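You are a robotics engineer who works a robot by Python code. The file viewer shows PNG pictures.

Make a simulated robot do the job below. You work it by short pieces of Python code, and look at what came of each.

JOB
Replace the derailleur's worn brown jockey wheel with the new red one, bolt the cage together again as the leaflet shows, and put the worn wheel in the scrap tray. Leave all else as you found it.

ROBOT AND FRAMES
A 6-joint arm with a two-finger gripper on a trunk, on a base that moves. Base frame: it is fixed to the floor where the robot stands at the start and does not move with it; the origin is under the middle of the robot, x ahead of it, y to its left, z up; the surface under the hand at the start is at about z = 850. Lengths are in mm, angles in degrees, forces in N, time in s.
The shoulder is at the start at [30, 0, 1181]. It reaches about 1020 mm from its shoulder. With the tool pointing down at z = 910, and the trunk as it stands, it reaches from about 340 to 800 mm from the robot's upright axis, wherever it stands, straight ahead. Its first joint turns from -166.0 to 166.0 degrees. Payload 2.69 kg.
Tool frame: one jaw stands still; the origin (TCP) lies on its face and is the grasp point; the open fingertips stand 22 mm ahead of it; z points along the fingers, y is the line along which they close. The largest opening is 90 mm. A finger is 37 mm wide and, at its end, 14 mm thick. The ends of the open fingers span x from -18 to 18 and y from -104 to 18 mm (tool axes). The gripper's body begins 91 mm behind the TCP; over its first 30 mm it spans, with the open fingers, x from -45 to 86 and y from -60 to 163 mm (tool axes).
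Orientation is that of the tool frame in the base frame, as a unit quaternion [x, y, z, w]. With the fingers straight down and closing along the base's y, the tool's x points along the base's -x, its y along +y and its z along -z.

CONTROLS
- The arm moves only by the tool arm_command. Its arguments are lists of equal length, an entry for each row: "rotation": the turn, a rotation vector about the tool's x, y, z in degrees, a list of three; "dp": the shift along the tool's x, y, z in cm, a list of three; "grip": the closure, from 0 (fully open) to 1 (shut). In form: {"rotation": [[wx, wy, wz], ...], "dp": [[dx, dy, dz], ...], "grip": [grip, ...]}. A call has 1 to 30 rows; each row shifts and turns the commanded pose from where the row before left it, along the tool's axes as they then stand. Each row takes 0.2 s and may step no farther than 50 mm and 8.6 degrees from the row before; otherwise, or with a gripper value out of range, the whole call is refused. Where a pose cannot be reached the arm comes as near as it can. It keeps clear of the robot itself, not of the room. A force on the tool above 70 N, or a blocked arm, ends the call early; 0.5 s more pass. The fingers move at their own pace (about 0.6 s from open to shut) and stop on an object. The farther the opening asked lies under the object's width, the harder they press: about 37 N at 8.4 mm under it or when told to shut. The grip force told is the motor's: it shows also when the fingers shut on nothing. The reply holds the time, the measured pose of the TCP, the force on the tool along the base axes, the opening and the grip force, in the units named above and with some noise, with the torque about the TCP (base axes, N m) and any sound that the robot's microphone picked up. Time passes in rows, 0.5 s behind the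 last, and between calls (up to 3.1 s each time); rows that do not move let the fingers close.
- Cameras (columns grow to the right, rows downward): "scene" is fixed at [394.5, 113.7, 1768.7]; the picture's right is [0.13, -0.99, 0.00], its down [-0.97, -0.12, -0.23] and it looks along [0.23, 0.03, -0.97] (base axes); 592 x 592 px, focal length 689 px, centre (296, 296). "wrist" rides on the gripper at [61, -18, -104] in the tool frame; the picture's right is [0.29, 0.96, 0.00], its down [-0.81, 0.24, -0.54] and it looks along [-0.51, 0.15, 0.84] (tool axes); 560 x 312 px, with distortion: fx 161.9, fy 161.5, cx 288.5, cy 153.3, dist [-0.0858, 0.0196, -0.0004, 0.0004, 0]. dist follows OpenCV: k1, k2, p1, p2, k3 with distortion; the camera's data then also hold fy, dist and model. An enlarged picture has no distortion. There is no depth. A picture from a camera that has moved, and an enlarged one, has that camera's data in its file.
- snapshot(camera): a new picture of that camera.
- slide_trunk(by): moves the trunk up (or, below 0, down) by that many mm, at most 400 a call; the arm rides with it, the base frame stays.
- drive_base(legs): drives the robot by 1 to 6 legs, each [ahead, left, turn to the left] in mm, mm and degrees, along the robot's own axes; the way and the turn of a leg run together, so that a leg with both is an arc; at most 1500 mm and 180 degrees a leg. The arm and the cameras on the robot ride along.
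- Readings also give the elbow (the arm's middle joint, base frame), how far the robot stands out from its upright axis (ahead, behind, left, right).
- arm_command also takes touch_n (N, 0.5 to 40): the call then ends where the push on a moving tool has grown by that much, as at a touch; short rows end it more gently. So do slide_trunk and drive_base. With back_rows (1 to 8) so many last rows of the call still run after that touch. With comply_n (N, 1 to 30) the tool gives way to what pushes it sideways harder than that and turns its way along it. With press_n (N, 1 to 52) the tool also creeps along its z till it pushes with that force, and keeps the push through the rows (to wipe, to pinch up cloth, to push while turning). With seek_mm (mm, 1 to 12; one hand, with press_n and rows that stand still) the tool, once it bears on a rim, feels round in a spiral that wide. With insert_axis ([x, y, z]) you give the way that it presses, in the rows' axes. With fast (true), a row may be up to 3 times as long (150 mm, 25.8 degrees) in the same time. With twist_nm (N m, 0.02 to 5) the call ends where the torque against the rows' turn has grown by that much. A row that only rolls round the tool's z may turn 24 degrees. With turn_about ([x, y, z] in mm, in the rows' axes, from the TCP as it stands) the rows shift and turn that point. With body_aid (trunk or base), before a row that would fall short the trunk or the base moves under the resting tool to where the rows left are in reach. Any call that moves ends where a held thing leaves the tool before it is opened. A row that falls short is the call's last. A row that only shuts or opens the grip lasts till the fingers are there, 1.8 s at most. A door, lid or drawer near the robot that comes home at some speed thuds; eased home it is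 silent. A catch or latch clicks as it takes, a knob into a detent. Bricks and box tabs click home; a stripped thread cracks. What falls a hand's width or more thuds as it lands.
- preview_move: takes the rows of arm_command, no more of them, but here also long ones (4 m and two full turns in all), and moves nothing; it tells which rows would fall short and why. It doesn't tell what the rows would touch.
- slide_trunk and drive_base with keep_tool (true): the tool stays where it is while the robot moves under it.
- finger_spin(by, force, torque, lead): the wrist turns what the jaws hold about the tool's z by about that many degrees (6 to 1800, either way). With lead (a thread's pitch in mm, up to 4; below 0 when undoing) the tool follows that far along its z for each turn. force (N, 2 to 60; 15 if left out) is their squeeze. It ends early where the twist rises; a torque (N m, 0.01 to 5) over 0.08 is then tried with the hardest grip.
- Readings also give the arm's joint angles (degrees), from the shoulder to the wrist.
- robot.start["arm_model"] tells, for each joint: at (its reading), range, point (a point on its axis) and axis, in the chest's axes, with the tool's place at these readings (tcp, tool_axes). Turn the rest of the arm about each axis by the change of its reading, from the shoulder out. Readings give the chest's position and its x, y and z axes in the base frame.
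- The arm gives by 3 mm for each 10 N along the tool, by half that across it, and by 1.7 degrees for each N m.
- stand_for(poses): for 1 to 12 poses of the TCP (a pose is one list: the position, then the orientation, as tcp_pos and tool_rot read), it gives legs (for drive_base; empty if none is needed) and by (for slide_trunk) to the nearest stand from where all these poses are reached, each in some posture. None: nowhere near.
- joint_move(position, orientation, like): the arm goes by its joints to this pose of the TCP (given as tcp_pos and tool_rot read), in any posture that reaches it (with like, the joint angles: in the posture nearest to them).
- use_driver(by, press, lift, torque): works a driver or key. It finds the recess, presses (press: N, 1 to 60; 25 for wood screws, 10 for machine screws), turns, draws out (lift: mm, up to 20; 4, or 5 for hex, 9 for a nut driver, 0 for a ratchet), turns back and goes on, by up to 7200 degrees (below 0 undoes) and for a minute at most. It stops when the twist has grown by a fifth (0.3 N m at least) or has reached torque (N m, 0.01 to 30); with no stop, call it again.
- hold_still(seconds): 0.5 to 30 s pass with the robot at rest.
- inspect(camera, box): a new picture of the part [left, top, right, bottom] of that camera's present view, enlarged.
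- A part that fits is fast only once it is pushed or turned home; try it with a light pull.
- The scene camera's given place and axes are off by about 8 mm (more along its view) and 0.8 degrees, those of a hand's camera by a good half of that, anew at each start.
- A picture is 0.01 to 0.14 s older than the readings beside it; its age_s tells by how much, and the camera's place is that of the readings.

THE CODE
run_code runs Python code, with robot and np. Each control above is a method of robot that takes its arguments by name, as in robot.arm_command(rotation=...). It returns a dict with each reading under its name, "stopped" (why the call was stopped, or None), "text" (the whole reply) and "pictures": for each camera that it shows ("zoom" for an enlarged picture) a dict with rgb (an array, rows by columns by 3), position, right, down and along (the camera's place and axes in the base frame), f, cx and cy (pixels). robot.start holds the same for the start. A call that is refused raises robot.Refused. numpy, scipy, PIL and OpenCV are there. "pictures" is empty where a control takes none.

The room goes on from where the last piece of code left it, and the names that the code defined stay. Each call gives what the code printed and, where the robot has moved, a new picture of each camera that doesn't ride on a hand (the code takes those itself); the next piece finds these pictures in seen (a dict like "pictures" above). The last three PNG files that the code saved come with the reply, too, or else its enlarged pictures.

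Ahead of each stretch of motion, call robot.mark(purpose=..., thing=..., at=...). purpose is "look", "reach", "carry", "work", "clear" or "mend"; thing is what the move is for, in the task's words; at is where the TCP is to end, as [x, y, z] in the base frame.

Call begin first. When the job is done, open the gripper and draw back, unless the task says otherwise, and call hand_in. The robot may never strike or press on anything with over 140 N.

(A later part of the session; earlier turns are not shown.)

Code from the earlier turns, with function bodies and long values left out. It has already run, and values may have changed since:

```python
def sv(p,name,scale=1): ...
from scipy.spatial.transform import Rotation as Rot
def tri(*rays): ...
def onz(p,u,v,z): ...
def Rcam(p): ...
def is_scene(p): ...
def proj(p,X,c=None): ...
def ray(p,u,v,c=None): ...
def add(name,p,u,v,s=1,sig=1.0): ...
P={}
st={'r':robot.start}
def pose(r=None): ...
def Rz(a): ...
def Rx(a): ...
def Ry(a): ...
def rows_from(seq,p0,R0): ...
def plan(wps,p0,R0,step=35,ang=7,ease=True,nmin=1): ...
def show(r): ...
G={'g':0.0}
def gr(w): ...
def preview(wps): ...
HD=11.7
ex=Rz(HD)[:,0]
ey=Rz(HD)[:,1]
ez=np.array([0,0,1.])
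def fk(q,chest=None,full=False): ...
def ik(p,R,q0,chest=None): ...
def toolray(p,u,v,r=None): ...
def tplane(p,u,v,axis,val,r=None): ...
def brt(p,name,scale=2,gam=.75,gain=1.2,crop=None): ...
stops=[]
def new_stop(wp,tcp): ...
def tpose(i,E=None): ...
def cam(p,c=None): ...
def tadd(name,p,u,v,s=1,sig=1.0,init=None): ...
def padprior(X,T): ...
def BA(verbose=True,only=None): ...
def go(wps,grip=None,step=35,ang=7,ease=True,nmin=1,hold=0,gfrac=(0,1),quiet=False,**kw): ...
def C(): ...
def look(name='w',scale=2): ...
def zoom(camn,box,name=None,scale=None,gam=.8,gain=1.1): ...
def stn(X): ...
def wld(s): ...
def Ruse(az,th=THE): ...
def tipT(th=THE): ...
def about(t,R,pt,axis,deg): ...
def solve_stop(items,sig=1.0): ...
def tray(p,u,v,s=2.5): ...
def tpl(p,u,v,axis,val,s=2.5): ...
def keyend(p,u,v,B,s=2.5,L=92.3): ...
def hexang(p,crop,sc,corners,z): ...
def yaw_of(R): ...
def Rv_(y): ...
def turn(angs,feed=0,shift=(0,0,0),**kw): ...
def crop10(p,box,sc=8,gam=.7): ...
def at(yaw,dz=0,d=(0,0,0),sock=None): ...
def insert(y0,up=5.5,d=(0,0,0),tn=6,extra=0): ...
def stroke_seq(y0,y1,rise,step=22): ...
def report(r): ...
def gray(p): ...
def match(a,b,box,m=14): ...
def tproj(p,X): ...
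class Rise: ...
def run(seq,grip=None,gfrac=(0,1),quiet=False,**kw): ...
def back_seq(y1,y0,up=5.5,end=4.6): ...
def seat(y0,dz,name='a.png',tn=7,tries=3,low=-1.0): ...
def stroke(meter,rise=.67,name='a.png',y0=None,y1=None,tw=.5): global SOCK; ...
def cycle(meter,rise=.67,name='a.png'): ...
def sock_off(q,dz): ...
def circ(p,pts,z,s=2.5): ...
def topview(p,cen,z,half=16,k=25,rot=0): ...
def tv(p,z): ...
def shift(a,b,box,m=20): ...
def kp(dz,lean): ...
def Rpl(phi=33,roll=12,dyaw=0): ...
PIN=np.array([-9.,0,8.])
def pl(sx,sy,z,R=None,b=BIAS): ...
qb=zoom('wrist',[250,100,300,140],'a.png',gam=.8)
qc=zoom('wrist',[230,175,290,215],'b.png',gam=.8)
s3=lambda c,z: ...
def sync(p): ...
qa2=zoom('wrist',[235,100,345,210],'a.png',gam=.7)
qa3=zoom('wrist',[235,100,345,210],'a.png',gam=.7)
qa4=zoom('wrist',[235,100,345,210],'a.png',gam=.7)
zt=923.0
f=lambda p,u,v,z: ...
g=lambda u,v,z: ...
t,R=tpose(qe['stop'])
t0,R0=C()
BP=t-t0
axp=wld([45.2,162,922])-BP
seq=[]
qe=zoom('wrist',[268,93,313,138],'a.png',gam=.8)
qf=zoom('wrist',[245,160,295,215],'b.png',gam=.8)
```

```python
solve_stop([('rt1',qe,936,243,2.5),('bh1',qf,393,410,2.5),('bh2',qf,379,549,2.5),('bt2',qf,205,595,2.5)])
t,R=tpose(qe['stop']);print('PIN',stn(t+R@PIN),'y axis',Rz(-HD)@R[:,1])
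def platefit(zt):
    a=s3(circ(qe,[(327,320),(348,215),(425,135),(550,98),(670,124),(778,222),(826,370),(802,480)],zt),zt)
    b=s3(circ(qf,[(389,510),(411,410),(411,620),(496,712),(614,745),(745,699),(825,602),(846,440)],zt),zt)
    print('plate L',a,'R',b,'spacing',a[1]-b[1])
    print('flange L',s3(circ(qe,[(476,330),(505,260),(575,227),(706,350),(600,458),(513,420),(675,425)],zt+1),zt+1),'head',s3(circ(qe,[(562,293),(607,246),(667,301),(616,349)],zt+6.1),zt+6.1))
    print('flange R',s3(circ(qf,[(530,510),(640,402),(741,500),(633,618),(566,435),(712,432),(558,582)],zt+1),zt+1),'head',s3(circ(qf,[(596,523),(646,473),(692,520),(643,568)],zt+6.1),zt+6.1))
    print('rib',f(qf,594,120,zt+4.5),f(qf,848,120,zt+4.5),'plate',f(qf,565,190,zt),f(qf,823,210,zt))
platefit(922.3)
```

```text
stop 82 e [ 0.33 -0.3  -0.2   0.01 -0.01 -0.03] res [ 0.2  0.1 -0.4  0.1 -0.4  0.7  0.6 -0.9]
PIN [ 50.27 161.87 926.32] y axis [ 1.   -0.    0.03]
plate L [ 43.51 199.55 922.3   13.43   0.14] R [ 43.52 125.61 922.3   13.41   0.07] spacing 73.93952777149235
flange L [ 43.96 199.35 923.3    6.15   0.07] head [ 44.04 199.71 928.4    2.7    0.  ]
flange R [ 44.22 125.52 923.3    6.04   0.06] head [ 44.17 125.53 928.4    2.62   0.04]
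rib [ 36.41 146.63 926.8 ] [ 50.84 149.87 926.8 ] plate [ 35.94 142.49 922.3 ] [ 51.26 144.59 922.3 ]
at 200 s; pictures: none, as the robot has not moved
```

```python
t0,R0=C();RPL=R0.copy()
r=run([(t0+ex*.4+ez*.3,R0)]+[(t0+ex*.45+ez*z,R0) for z in (1.5,3.5,6,9,13,16)],touch_n=4,grip=gr(7))
qe=zoom('wrist',[268,93,313,138],'a.png',gam=.8)
qf=zoom('wrist',[245,160,295,215],'b.png',gam=.8)
print(qe['stop'],qf['stop'])
```

```text
t 201.8 pos [587.2, 124.9, 954.6] rot [0.587, 0.725, 0.238, -0.269] F [-0.4, 0.7, 0.0] M [0.02, -0.01, 0.03] w 13.8 gf 36.8 q [3.2, 49.1, 0.0, 95.6, 50.1, 58.6, 38.5] stop None
  > joints allow a turn about the tool's z of: [130.0, -210.0]
  meas-cmd [-2.66 -1.54  2.09] [0.14 0.05 0.01]
83 83
at 202 s; pictures: scene, a.png, b.png
```

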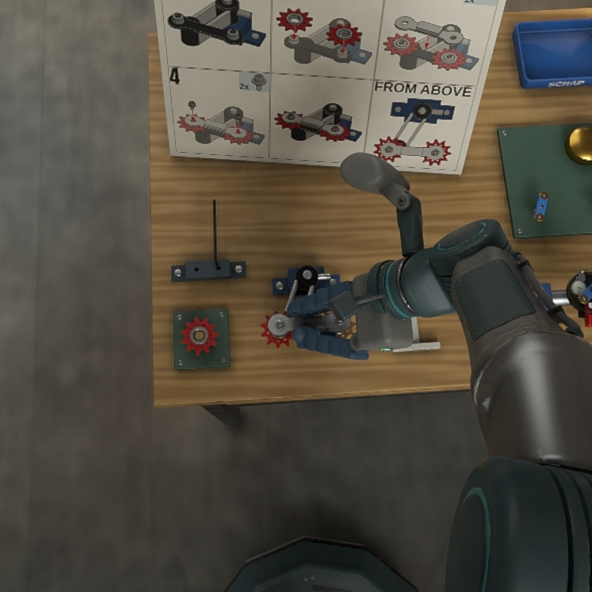

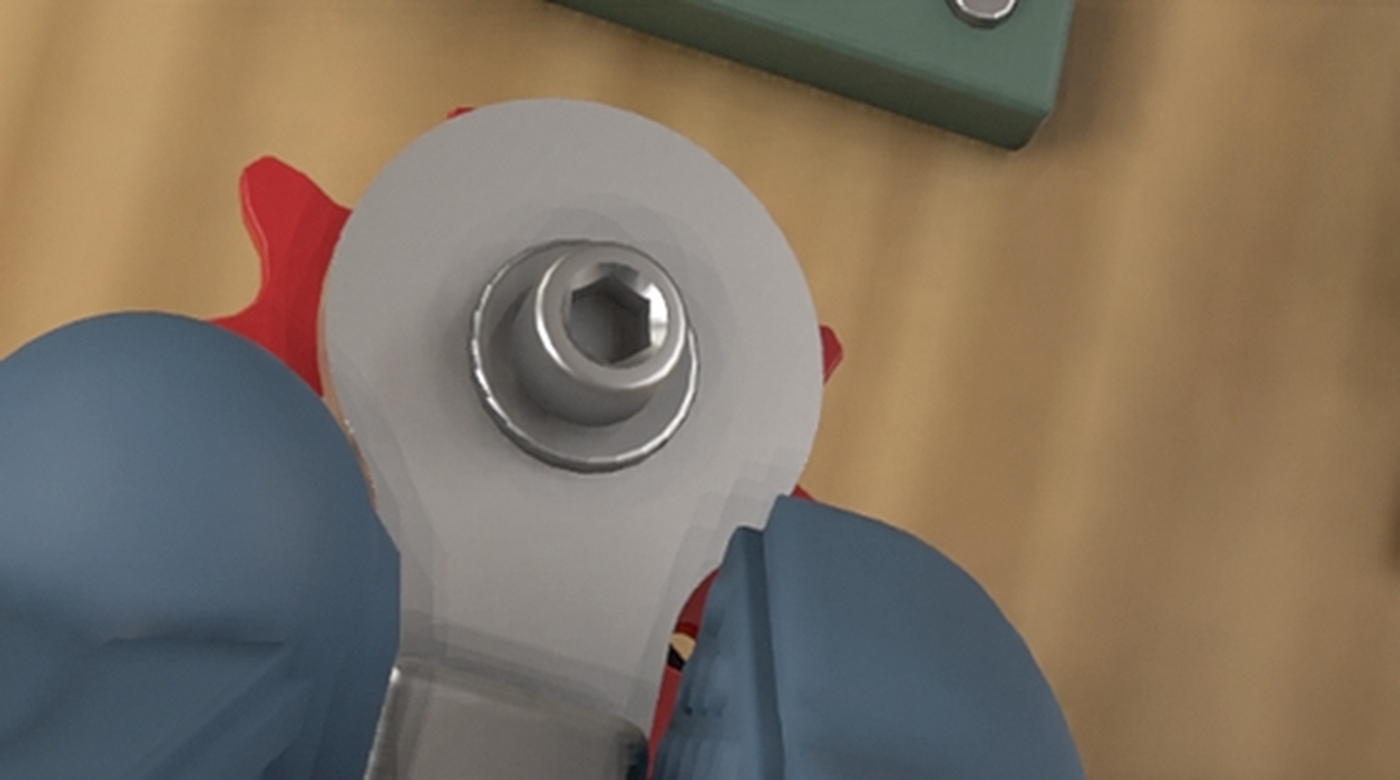

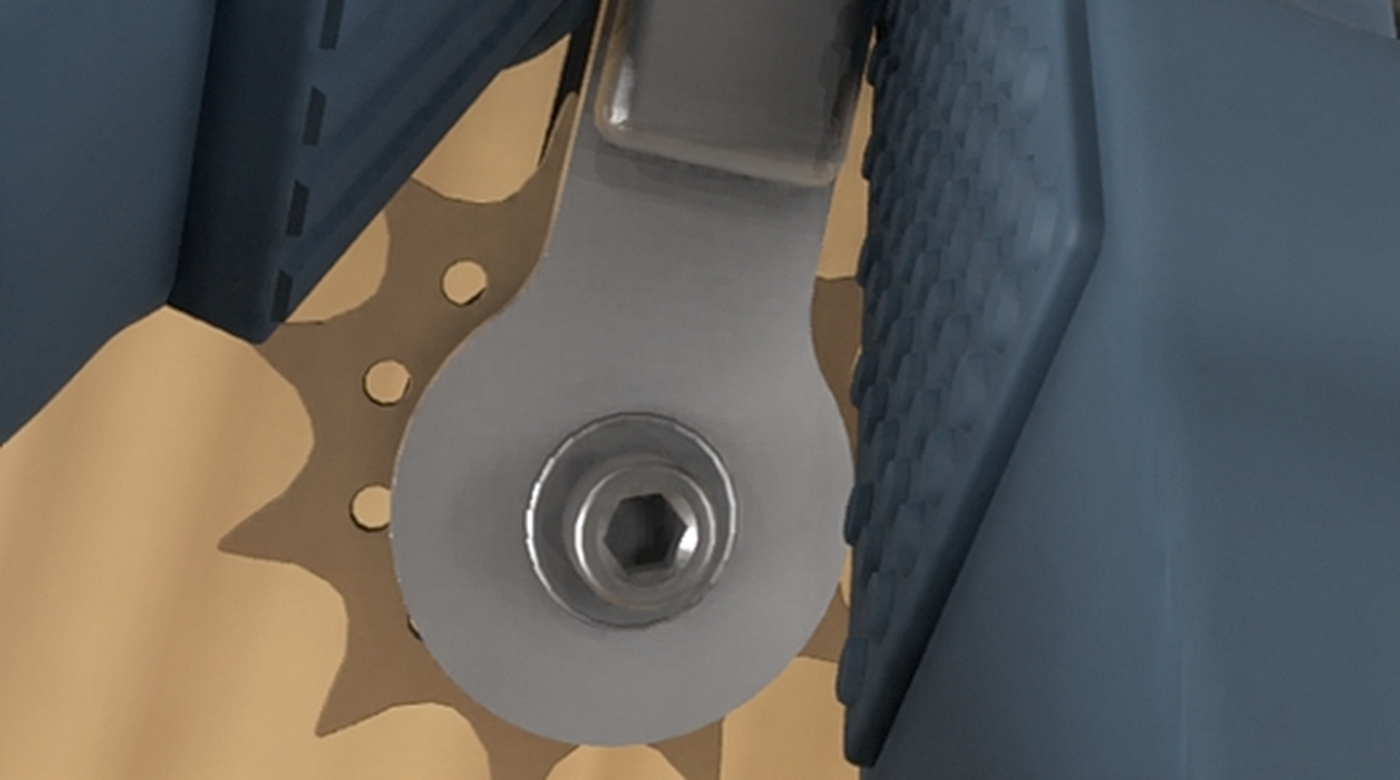

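```python
sc=seen['scene']
BLc=onz(sc,169.5,156,850);BRc=onz(sc,463,174,850);print(stn(BLc),stn(BRc))
e=(BRc-BLc)/np.linalg.norm(BRc-BLc)
for B,(u,v) in ((BLc,(154,2)),(BRc,(504,2))):
    o,d=ray(sc,u,v);k=((B-o)@e)/(d@e);X=o+k*d;w_=X-B;print(stn(X),'lean',np.degrees(np.arctan2(np.hypot(*w_[:2]),w_[2])))
t,R=tpose(qe['stop'])
# housing outline in the scene picture, guessed heights
for u,v in ((342,165),(370,153),(405,180),(400,200)):
    o,d=ray(sc,u,v)
    for xt in (-20,0,20):
        oo=R.T@(o-t);dd=R.T@d;X=oo+dd*(xt-oo[0])/dd[0];print((u,v),X,end=' ')
    print()
t,R=tpose(82);PC_t=R.T@(wld([43.5,162.58,922.3])-t);print('plate centre in tool',PC_t)
```

```text
[323.68 343.14 850.  ] [268.05 -80.2  850.  ]
[ 439.85  327.87 1036.09] lean 32.19505940429525
[ 398.7   -97.36 1054.91] lean 32.743589684988414
(342, 165) [-20.   179.18 -56.  ] (342, 165) [  0.   167.69 -73.83] (342, 165) [ 20.   156.19 -91.66] 
(370, 153) [ -20.    177.84 -101.77] (370, 153) [   0.    166.39 -118.06] (370, 153) [  20.    154.94 -134.35] 
(405, 180) [ -20.    127.56 -148.27] (405, 180) [   0.   117.8 -163. ] (405, 180) [  20.    108.03 -177.73] 
(400, 200) [ -20.    106.84 -138.59] (400, 200) [   0.     97.78 -153.64] (400, 200) [  20.     88.71 -168.69] 
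plate centre in tool [-11.07  -6.89  11.29]
at 202 s; pictures: none, as the robot has not moved
```

```python
RPL2=Rot.from_rotvec(-ey*np.radians(1.5)).as_matrix()@RPL
BP=np.array([-2.4,-1.2,2.3])
def pc(sx,sy,z,R=None,b=None):
    R=RPL2 if R is None else R
    return (wld([sx,sy,z])-R@PC_t-(BP if b is None else b),R)
robot.mark(purpose='carry',thing='outer cage plate with its bolts: set aside on the rest bar',at=pc(94,17,864.5)[0].tolist())
r=go([pc(46,152,945),pc(62,100,947),pc(82,45,935),pc(91,22,905),pc(94,17,884),pc(94,17,873)],step=17)
qa=zoom('wrist',[235,90,345,220],'a.png',gam=.8)
qe=zoom('wrist',[268,93,313,138],'b.png',gam=.8)
qf=zoom('wrist',[245,160,295,215],'c.png',gam=.8)
```

```text
t 205.0 pos [666.7, -7.2, 887.8] rot [0.583, 0.728, 0.248, -0.261] F [0.9, -0.9, -0.4] M [0.0, 0.0, 0.01] w 13.8 gf 36.9 q [14.2, 65.7, 0.0, 70.5, 42.0, 68.6, 38.4] stop None
  > joints allow a turn about the tool's z of: [130.0, -210.0]
  meas-cmd [-0.7  -0.91  0.94] [ 0.17 -0.02  0.02]
at 205 s; pictures: scene, a.png, b.png, c.png
```

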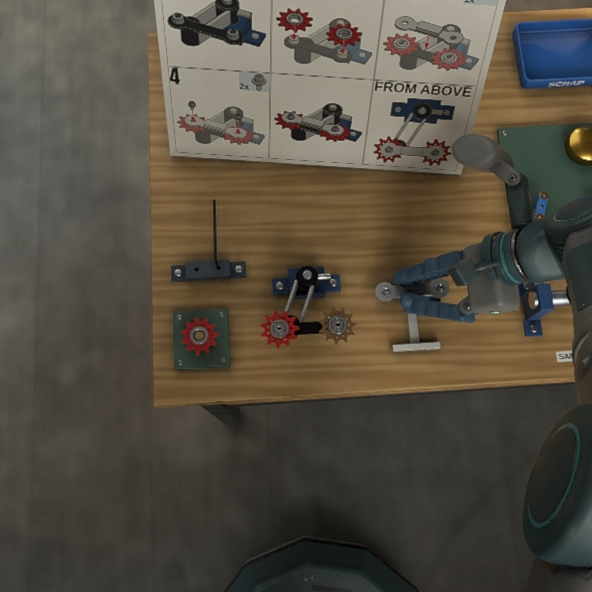

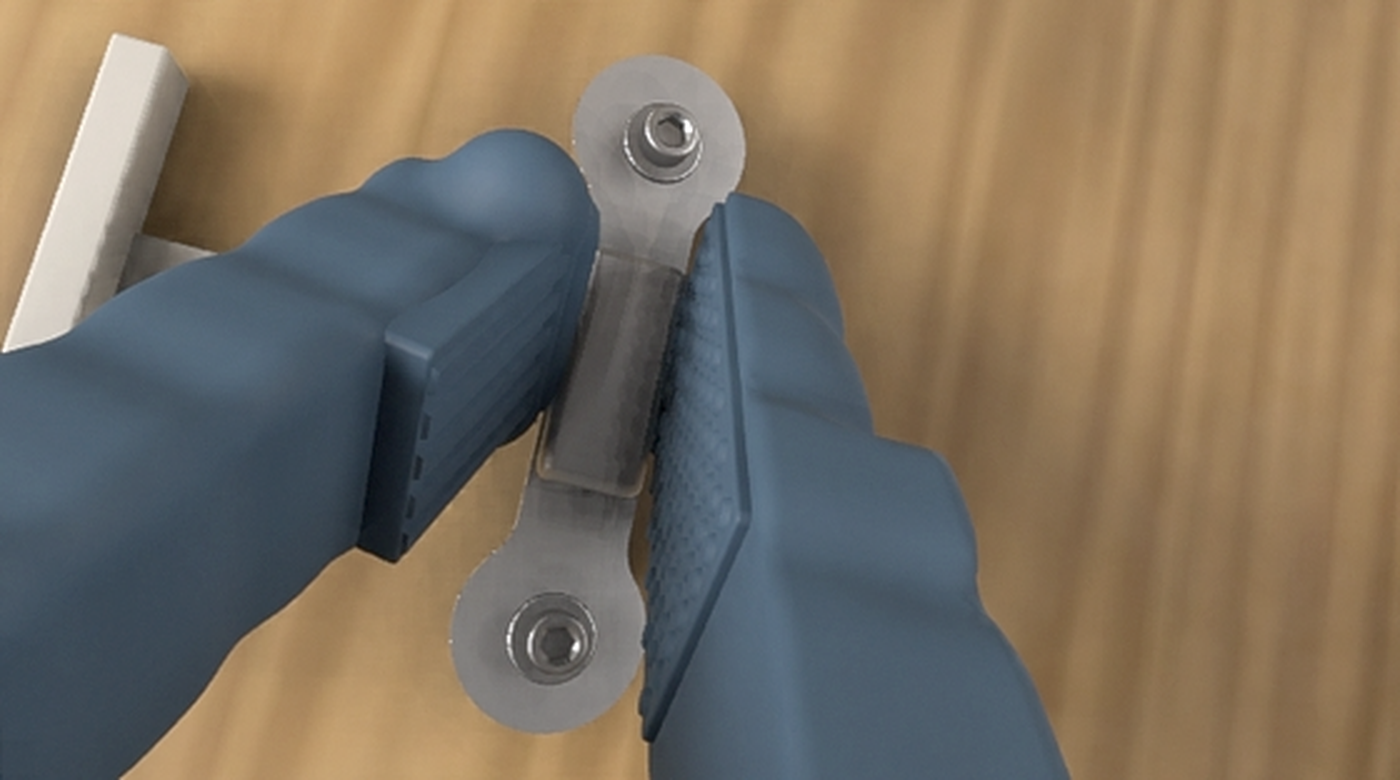

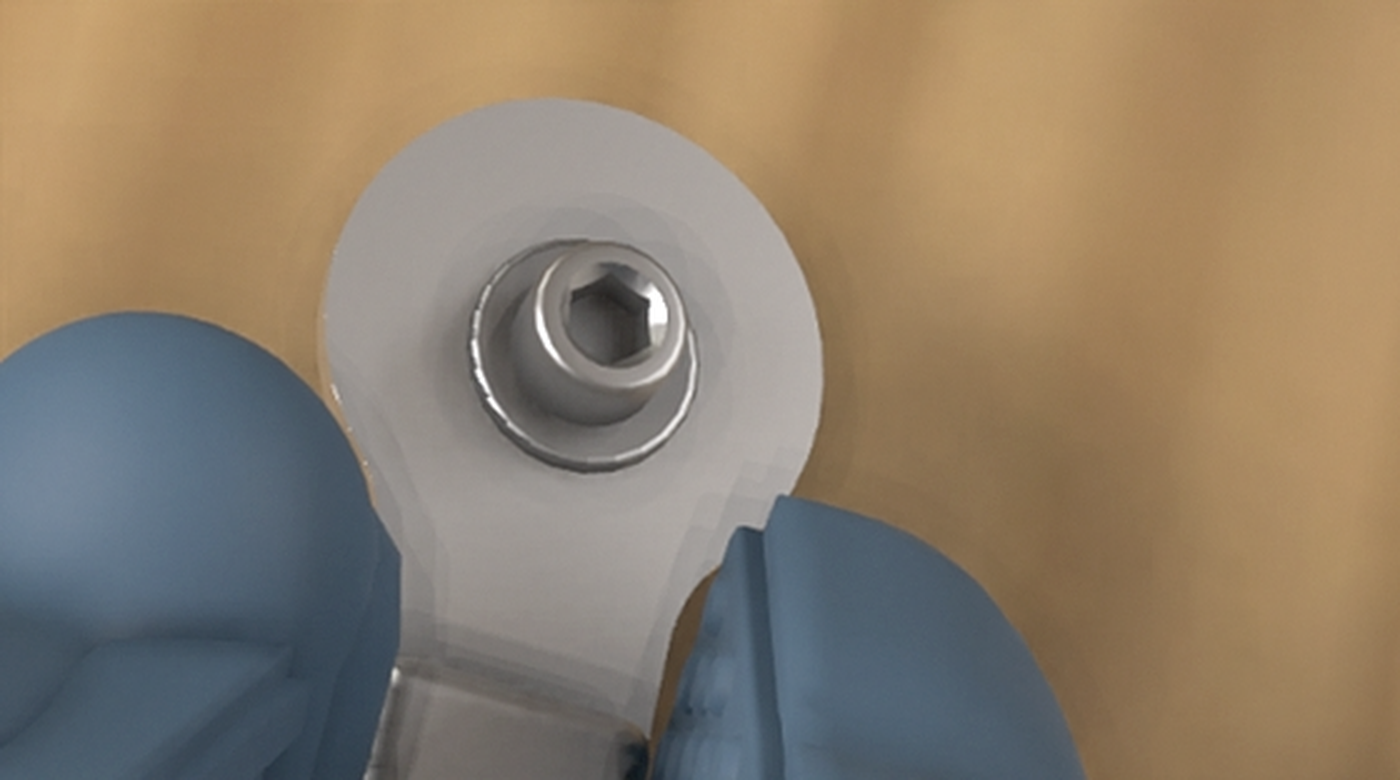

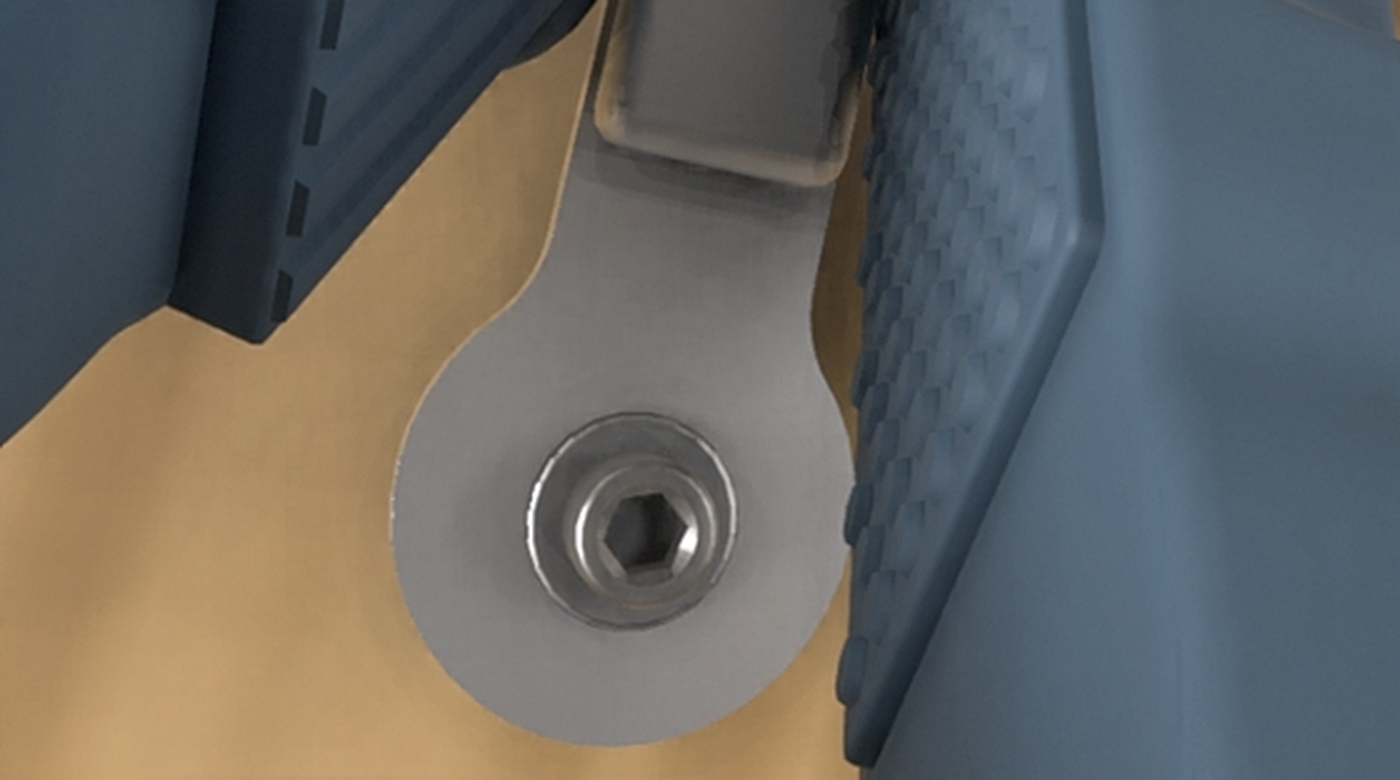

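```python
qg=zoom('wrist',[170,10,330,125],'a.png',gam=.8)
for k in ['pivot top','rivet R','bt2','near bar top corner L front','strip near far bar L']:print(k,proj(qg,P[k])*2.5)
s1=zoom('scene',[255,290,365,360],'b.png',2.2)
s2=zoom('scene',[365,265,465,365],'c.png',2)
```

```text
pivot top [1278.97  -26.83]
rivet R [1102.19  417.51]
bt2 [ 462.77 -190.55]
near bar top corner L front [361.53 589.25]
strip near far bar L [830.19 910.12]
at 205 s; pictures: a.png, b.png, c.png
```

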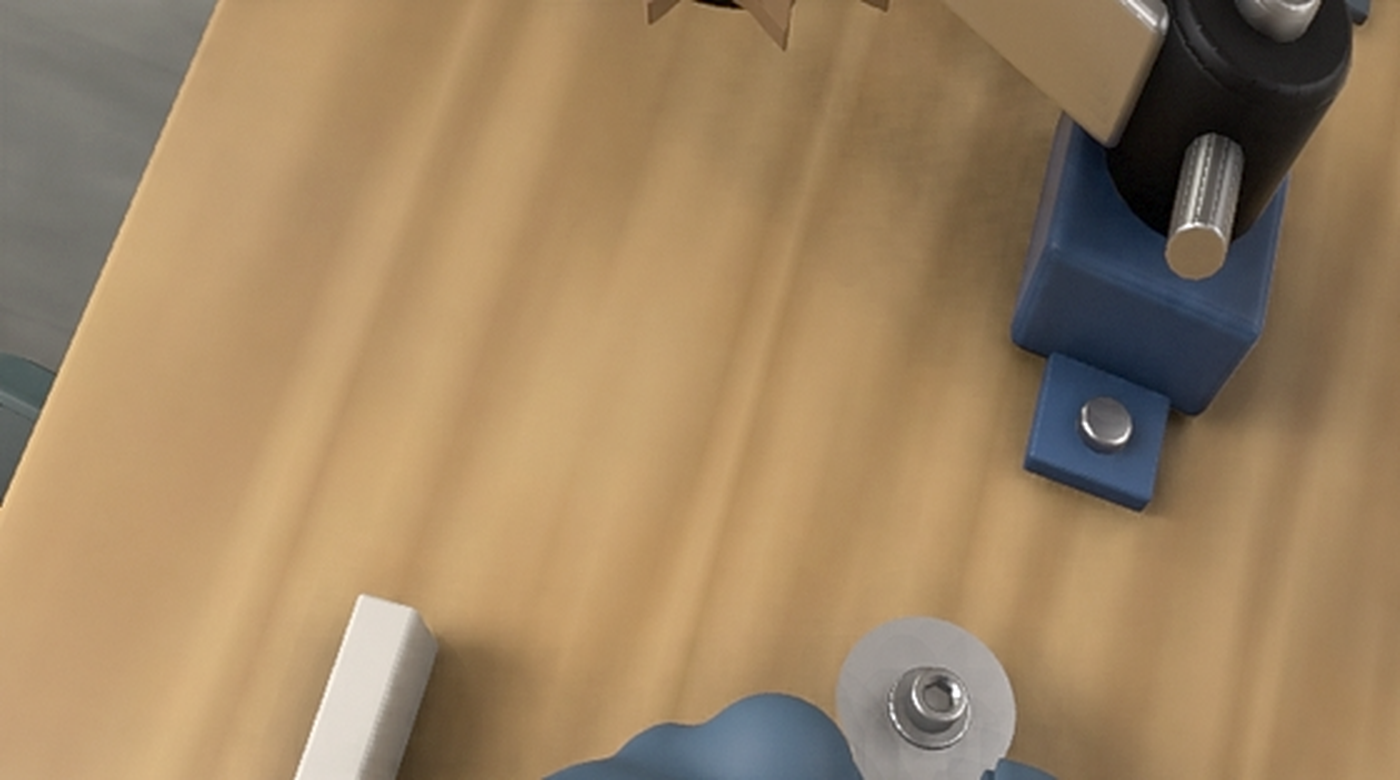

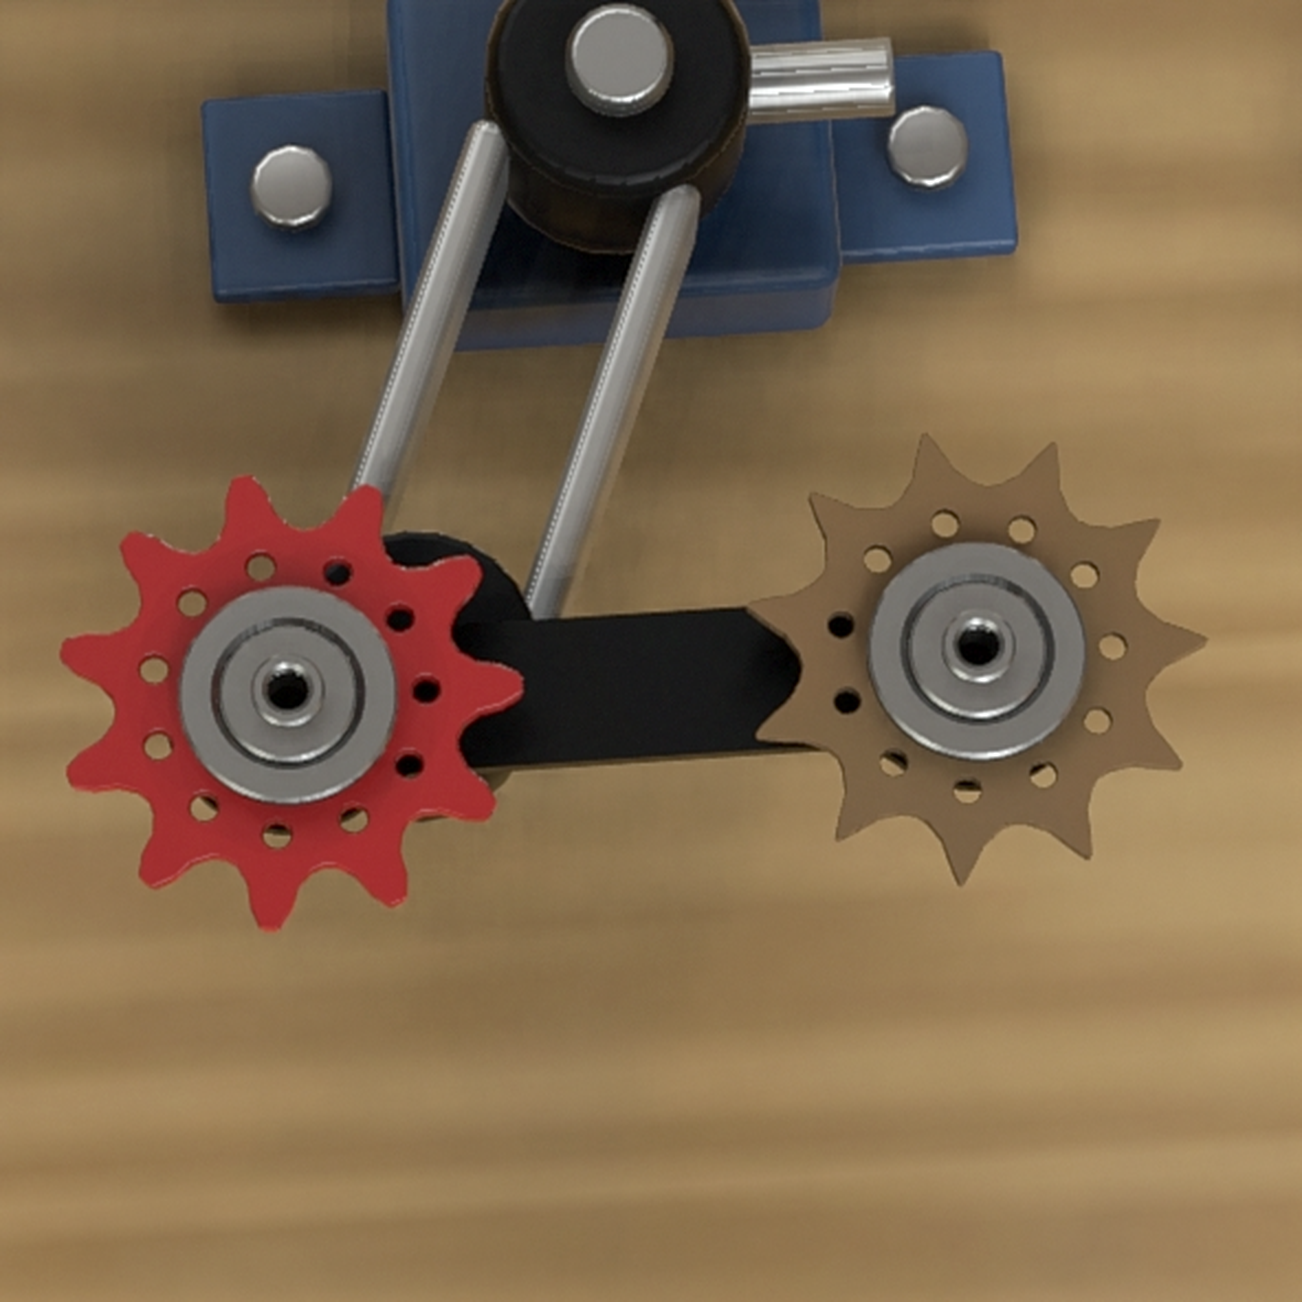

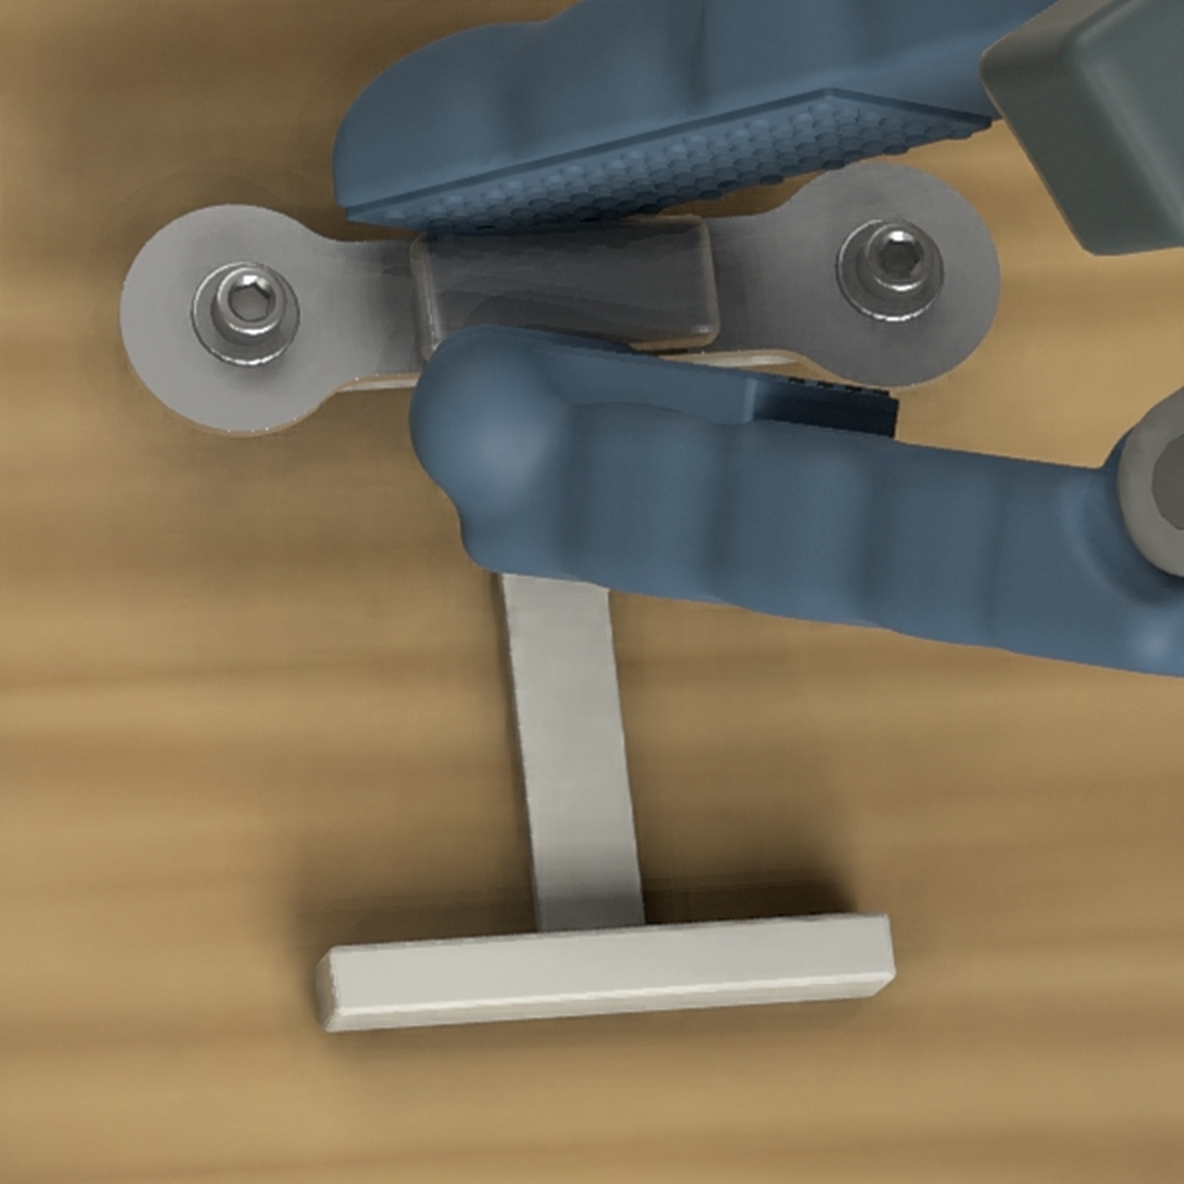

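```python
P['nbA']=wld([14.61,48.62,862.5]);P['nbB']=wld([22.72,48.89,862.5])
solve_stop([('rivet R',qg,1106,424,2.5),('nbA',qg,361,595,2.5),('nbB',qg,414,608,2.5)])
t,R=tpose(qg['stop']);print('plate centre',stn(t+R@PC_t),'t-cmd',t-C()[0])
zt=stn(t+R@PC_t)[2]
def plfit(qe,qf,zt,pl_=None,pr_=None):
    a=s3(circ(qe,pl_,zt),zt);b=s3(circ(qf,pr_,zt),zt);print('L',a,'R',b,'spacing',a[1]-b[1]);return a,b
print(qe['stop'],qg['stop'])
stops[qe['stop']]['e']=stops[qg['stop']]['e']+np.r_[stops[qg['stop']]['t']-stops[qe['stop']]['t'],0,0,0]
plfit(qe,qf,zt,[(325,320),(346,215),(423,135),(550,98),(668,124),(776,222),(823,370),(800,480)],[(393,520),(414,410),(414,620),(499,712),(616,746),(748,699),(828,602),(850,440)])
print('flange L',s3(circ(qe,[(471,345),(500,272),(572,240),(699,362),(594,470),(508,432),(668,437)],zt+1),zt+1),'head',s3(circ(qe,[(563,309),(609,262),(668,317),(617,365)],zt+6.1),zt+6.1))
print('flange R',s3(circ(qf,[(527,522),(636,413),(737,511),(629,629),(562,446),(708,443),(554,593)],zt+1),zt+1),'head',s3(circ(qf,[(599,533),(649,483),(695,530),(646,578)],zt+6.1),zt+6.1))
g=lambda u,v,z:stn(onz(s2,u/2,v/2,z))
print('scene near bar',g(330,948,862.5),g(337,1010,862.5),g(888,913,862.5),g(895,973,862.5),'plate',g(237,318,zt),g(887,274,zt),'fl',g(246,313,zt+1),g(891,271,zt+1),'far bar near edge',g(370,383,862.5),g(760,358,862.5))
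```

```text
stop 84 e [-0.39  0.48 -0.06  0.02 -0.01  0.06] res [-0.9 -1.2 -1.6 -0.4  2.3  1.1]
plate centre [ 94.22  16.46 873.5 ] t-cmd [-2.11 -1.73  2.82]
84 84
L [ 94.18  53.33 873.5   13.45   0.1 ] R [ 94.49 -20.46 873.5   13.48   0.09] spacing 73.79150133672496
flange L [ 94.48  52.45 874.5    6.09   0.07] head [ 94.8   52.77 879.6    2.7    0.01]
flange R [ 94.85 -21.25 874.5    6.04   0.05] head [ 95.   -21.09 879.6    2.62   0.05]
scene near bar [ 22.26  48.84 862.5 ] [ 15.15  48.77 862.5 ] [ 22.11 -14.64 862.5 ] [ 15.22 -14.61 862.5 ] plate [ 93.48  53.77 873.5 ] [ 93.82 -20.8  873.5 ] fl [ 93.74  52.85 874.5 ] [ 93.88 -21.06 874.5 ] far bar near edge [ 87.59  37.54 862.5 ] [ 87.62  -7.63 862.5 ]
at 205 s; pictures: none, as the robot has not moved
```

```python
t,R=tpose(qg['stop']);BP=t-C()[0]
RPL3=Rot.from_rotvec(-ey*np.radians(1.2)+ex*np.radians(.8)).as_matrix()@RPL2
r=run([pc(94,17.8,z,RPL3) for z in (872,870,868,866.5,865.3,864.3,863.3,862.3)],touch_n=3)
print(stn(C()[0]+BP+C()[1]@PC_t))
qe=zoom('wrist',[268,93,313,138],'a.png',gam=.8)
qf=zoom('wrist',[245,160,295,215],'b.png',gam=.8)
s2=zoom('scene',[365,265,465,365],'c.png',2)
```

```text
t 206.9 pos [665.2, -7.3, 881.8] rot [0.579, 0.728, 0.259, -0.26] F [-0.5, 0.7, 2.4] M [-0.06, -0.05, 0.01] w 13.8 gf 36.6 q [14.5, 66.5, 0.0, 70.7, 43.3, 68.2, 36.4] stop stopped in row 7: the force on the tool changed by as much as was asked; the commanded pose now lies on the row's line, as far along as the tool got
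  > joints allow a turn about the tool's z of: [130.0, -210.0] | stopped in row 7: the force on the tool changed by as much as was asked; the commanded pose now lies on the row's line, as far along as the tool got
  meas-cmd [-1.47 -2.03  2.19] [0.12 0.06 0.  ]
[ 94.    17.8  866.14]
at 207 s; pictures: scene, a.png, b.png, c.png
```

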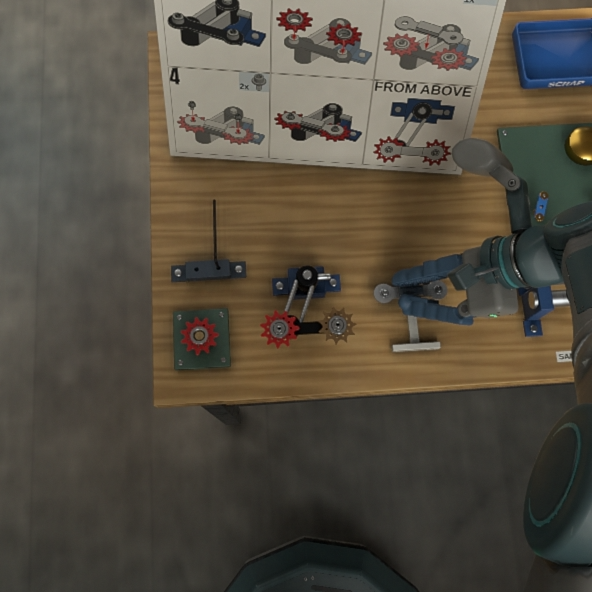

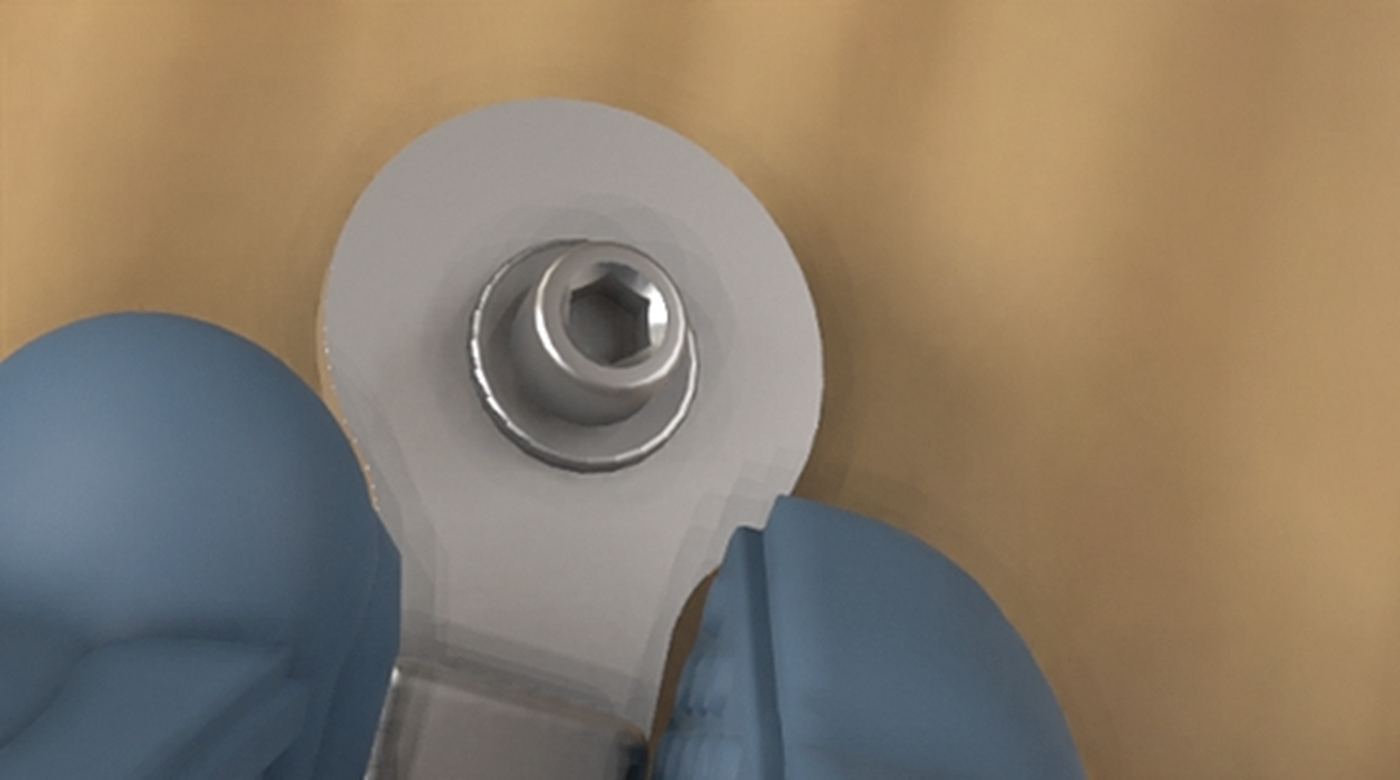

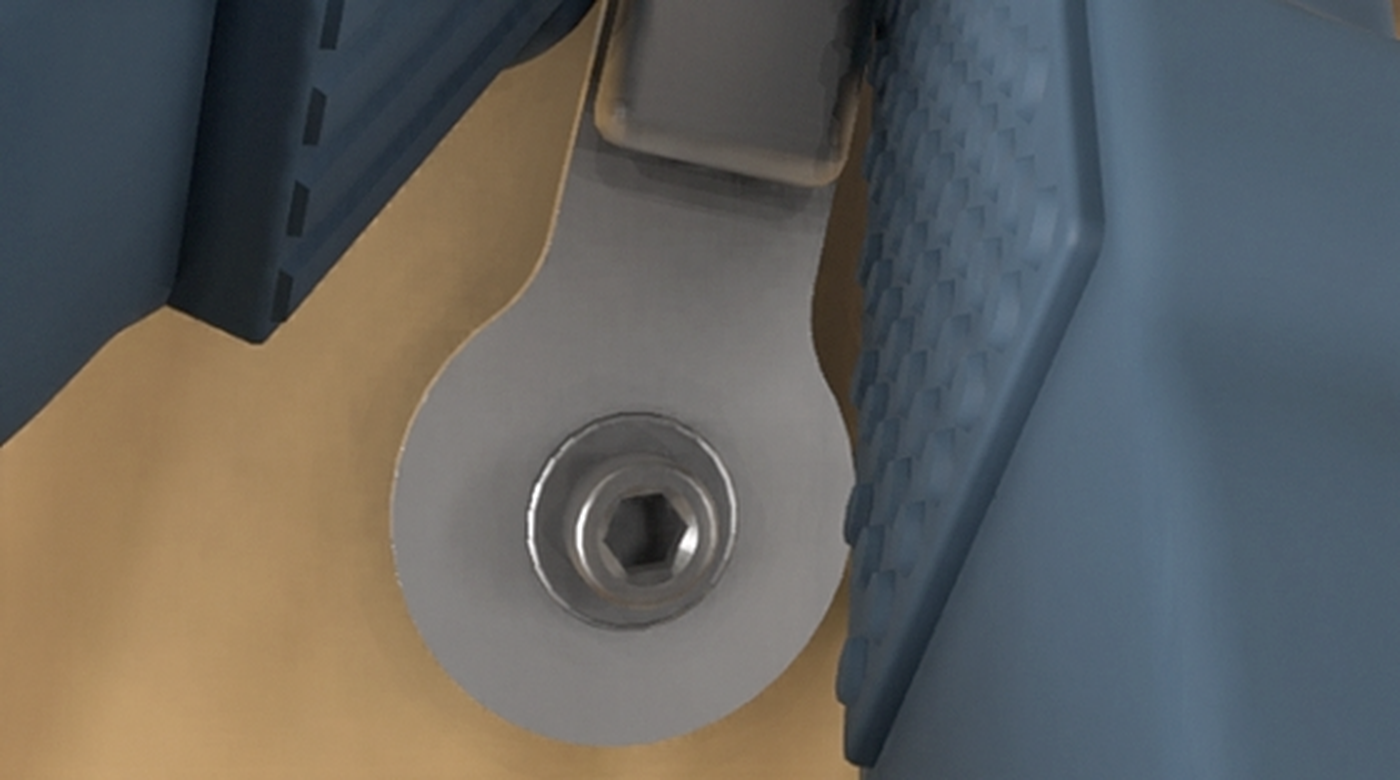

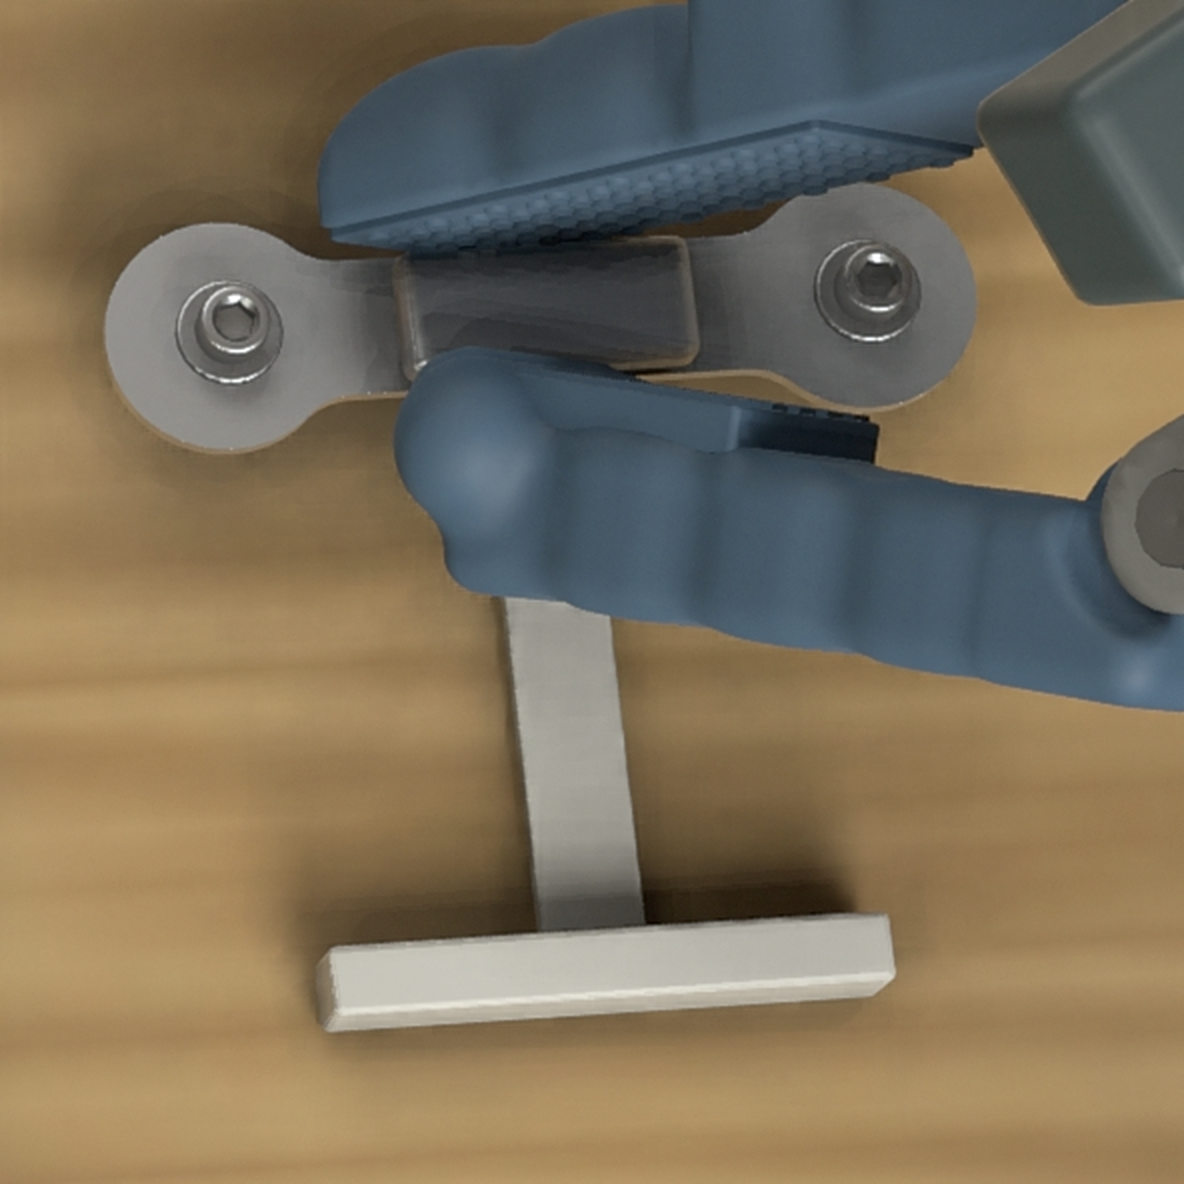

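```python
qg=zoom('wrist',[170,10,330,125],'a.png',gam=.8)
g=lambda u,v,z:stn(onz(s2,u/2,v/2,z))
for z in (864.5,866):print('scene plate',g(221,337,z),g(863,294,z),'fl',g(230,332,z+1),g(868,290,z+1))
```

```text
scene plate [ 93.65  54.42 864.5 ] [ 93.93 -19.91 864.5 ] fl [ 93.92  53.49 865.5 ] [ 94.11 -20.31 865.5 ]
scene plate [ 93.27  54.65 866.  ] [ 93.55 -19.56 866.  ] fl [ 93.54  53.72 867.  ] [ 93.73 -19.95 867.  ]
at 207 s; pictures: a.png
```

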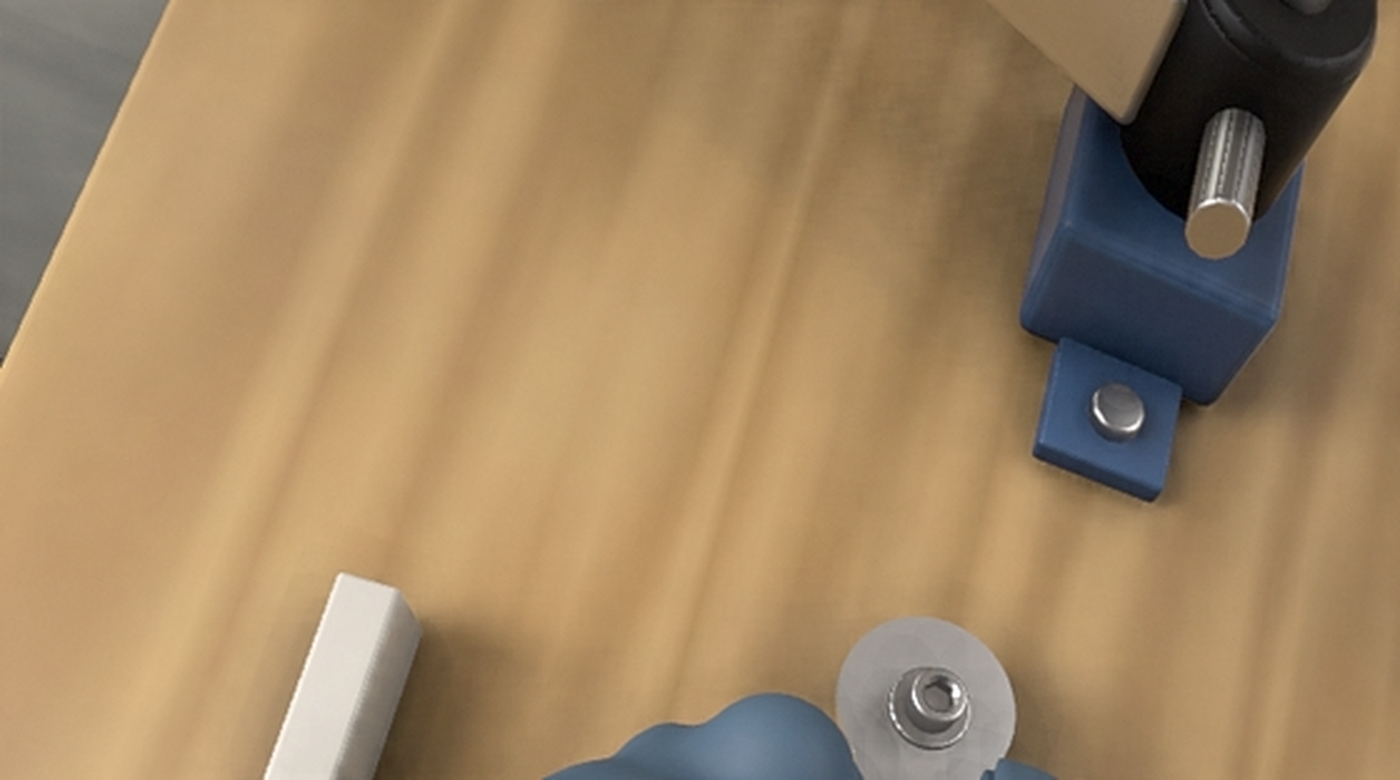

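```python
solve_stop([('rivet R',qg,1118,410,2.5),('nbA',qg,340,573,2.5),('nbB',qg,397,588,2.5)])
t,R=tpose(qg['stop']);print('plate centre',stn(t+R@PC_t),'t-cmd',t-C()[0],'corner',stn(t+R@[-18.5,0,22]))
PLG_cmd=C();PLG_true=(t,R);qPLG=qg
```

```text
stop 85 e [ 0.32 -0.96 -0.25  0.02 -0.02  0.08] res [-0.3 -1.1 -2.  -0.   2.2  1.4]
plate centre [ 93.77  17.73 865.81] t-cmd [-2.28 -1.88  2.48] corner [101.61  19.55 853.47]
at 207 s; pictures: none, as the robot has not moved
```

```python
t0,R0=C()
robot.mark(purpose='clear',thing='outer cage plate: let go on the rest bar',at=(t0+ez*25+ex*1.5).tolist())
seq=[(t0+ez*.2,R0),(t0+ez*.4,R0),(t0+ez*.5,R0),(t0+ez*.6+ex*.6,R0),(t0+ez*.7+ex*1.4,R0)]
rot,dp=rows_from(seq,t0,R0)
r=robot.arm_command(rotation=rot,dp=dp,grip=[gr(w) for w in (12,16,19,22,25)]);st['r']=r;st['cmd']=seq[-1];G['g']=gr(25);show(r)
qa=zoom('wrist',[235,90,345,220],'a.png',gam=.8)
s2=zoom('scene',[365,265,465,365],'c.png',2)
g=lambda u,v,z:stn(onz(s1,u/2.2,v/2.2,z))
cB=g(977,650,917);print('R post',cB,'L post',g(288,694,917),'pivot',g(620,58,904.6))
for u,v in ((924,434),(1055,443),(1160,520),(1208,640),(1181,767),(1089,858),(960,885),(838,840),(755,738),(747,607),(810,494)):
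    d=g(u,v,912)-cB;print(round(np.degrees(np.arctan2(d[1],d[0])),1),round(np.hypot(*d[:2]),1),end='; ')
print('links',g(485,125,896),g(365,485,896),g(685,190,896),g(540,610,896),'pin',g(890,75,885))
```

```text
t 208.8 pos [664.7, -7.8, 881.8] rot [0.578, 0.728, 0.26, -0.26] F [-0.3, -0.7, 0.1] M [-0.01, -0.03, -0.04] w 24.9 gf 0.1 q [14.5, 66.5, 0.0, 70.6, 43.5, 68.3, 36.3] stop None
  > joints allow a turn about the tool's z of: [130.0, -210.0]
R post [ 43.15 124.96 917.  ] L post [ 43.18 198.8  917.  ] pivot [115.02 157.9  904.6 ]
7.6 25.5; -24.6 25.7; -56.6 25.5; -88.8 25.3; -121.8 24.9; -154.9 24.7; 171.8 24.7; 139.2 24.7; 106.2 25.2; 72.8 25.1; 39.9 25.3; links [110.74 173.1  896.  ] [ 70.48 189.03 896.  ] [101.79 151.41 896.  ] [ 55.17 170.76 896.  ] pin [116.72 126.76 885.  ]
at 209 s; pictures: scene, a.png, c.png
```

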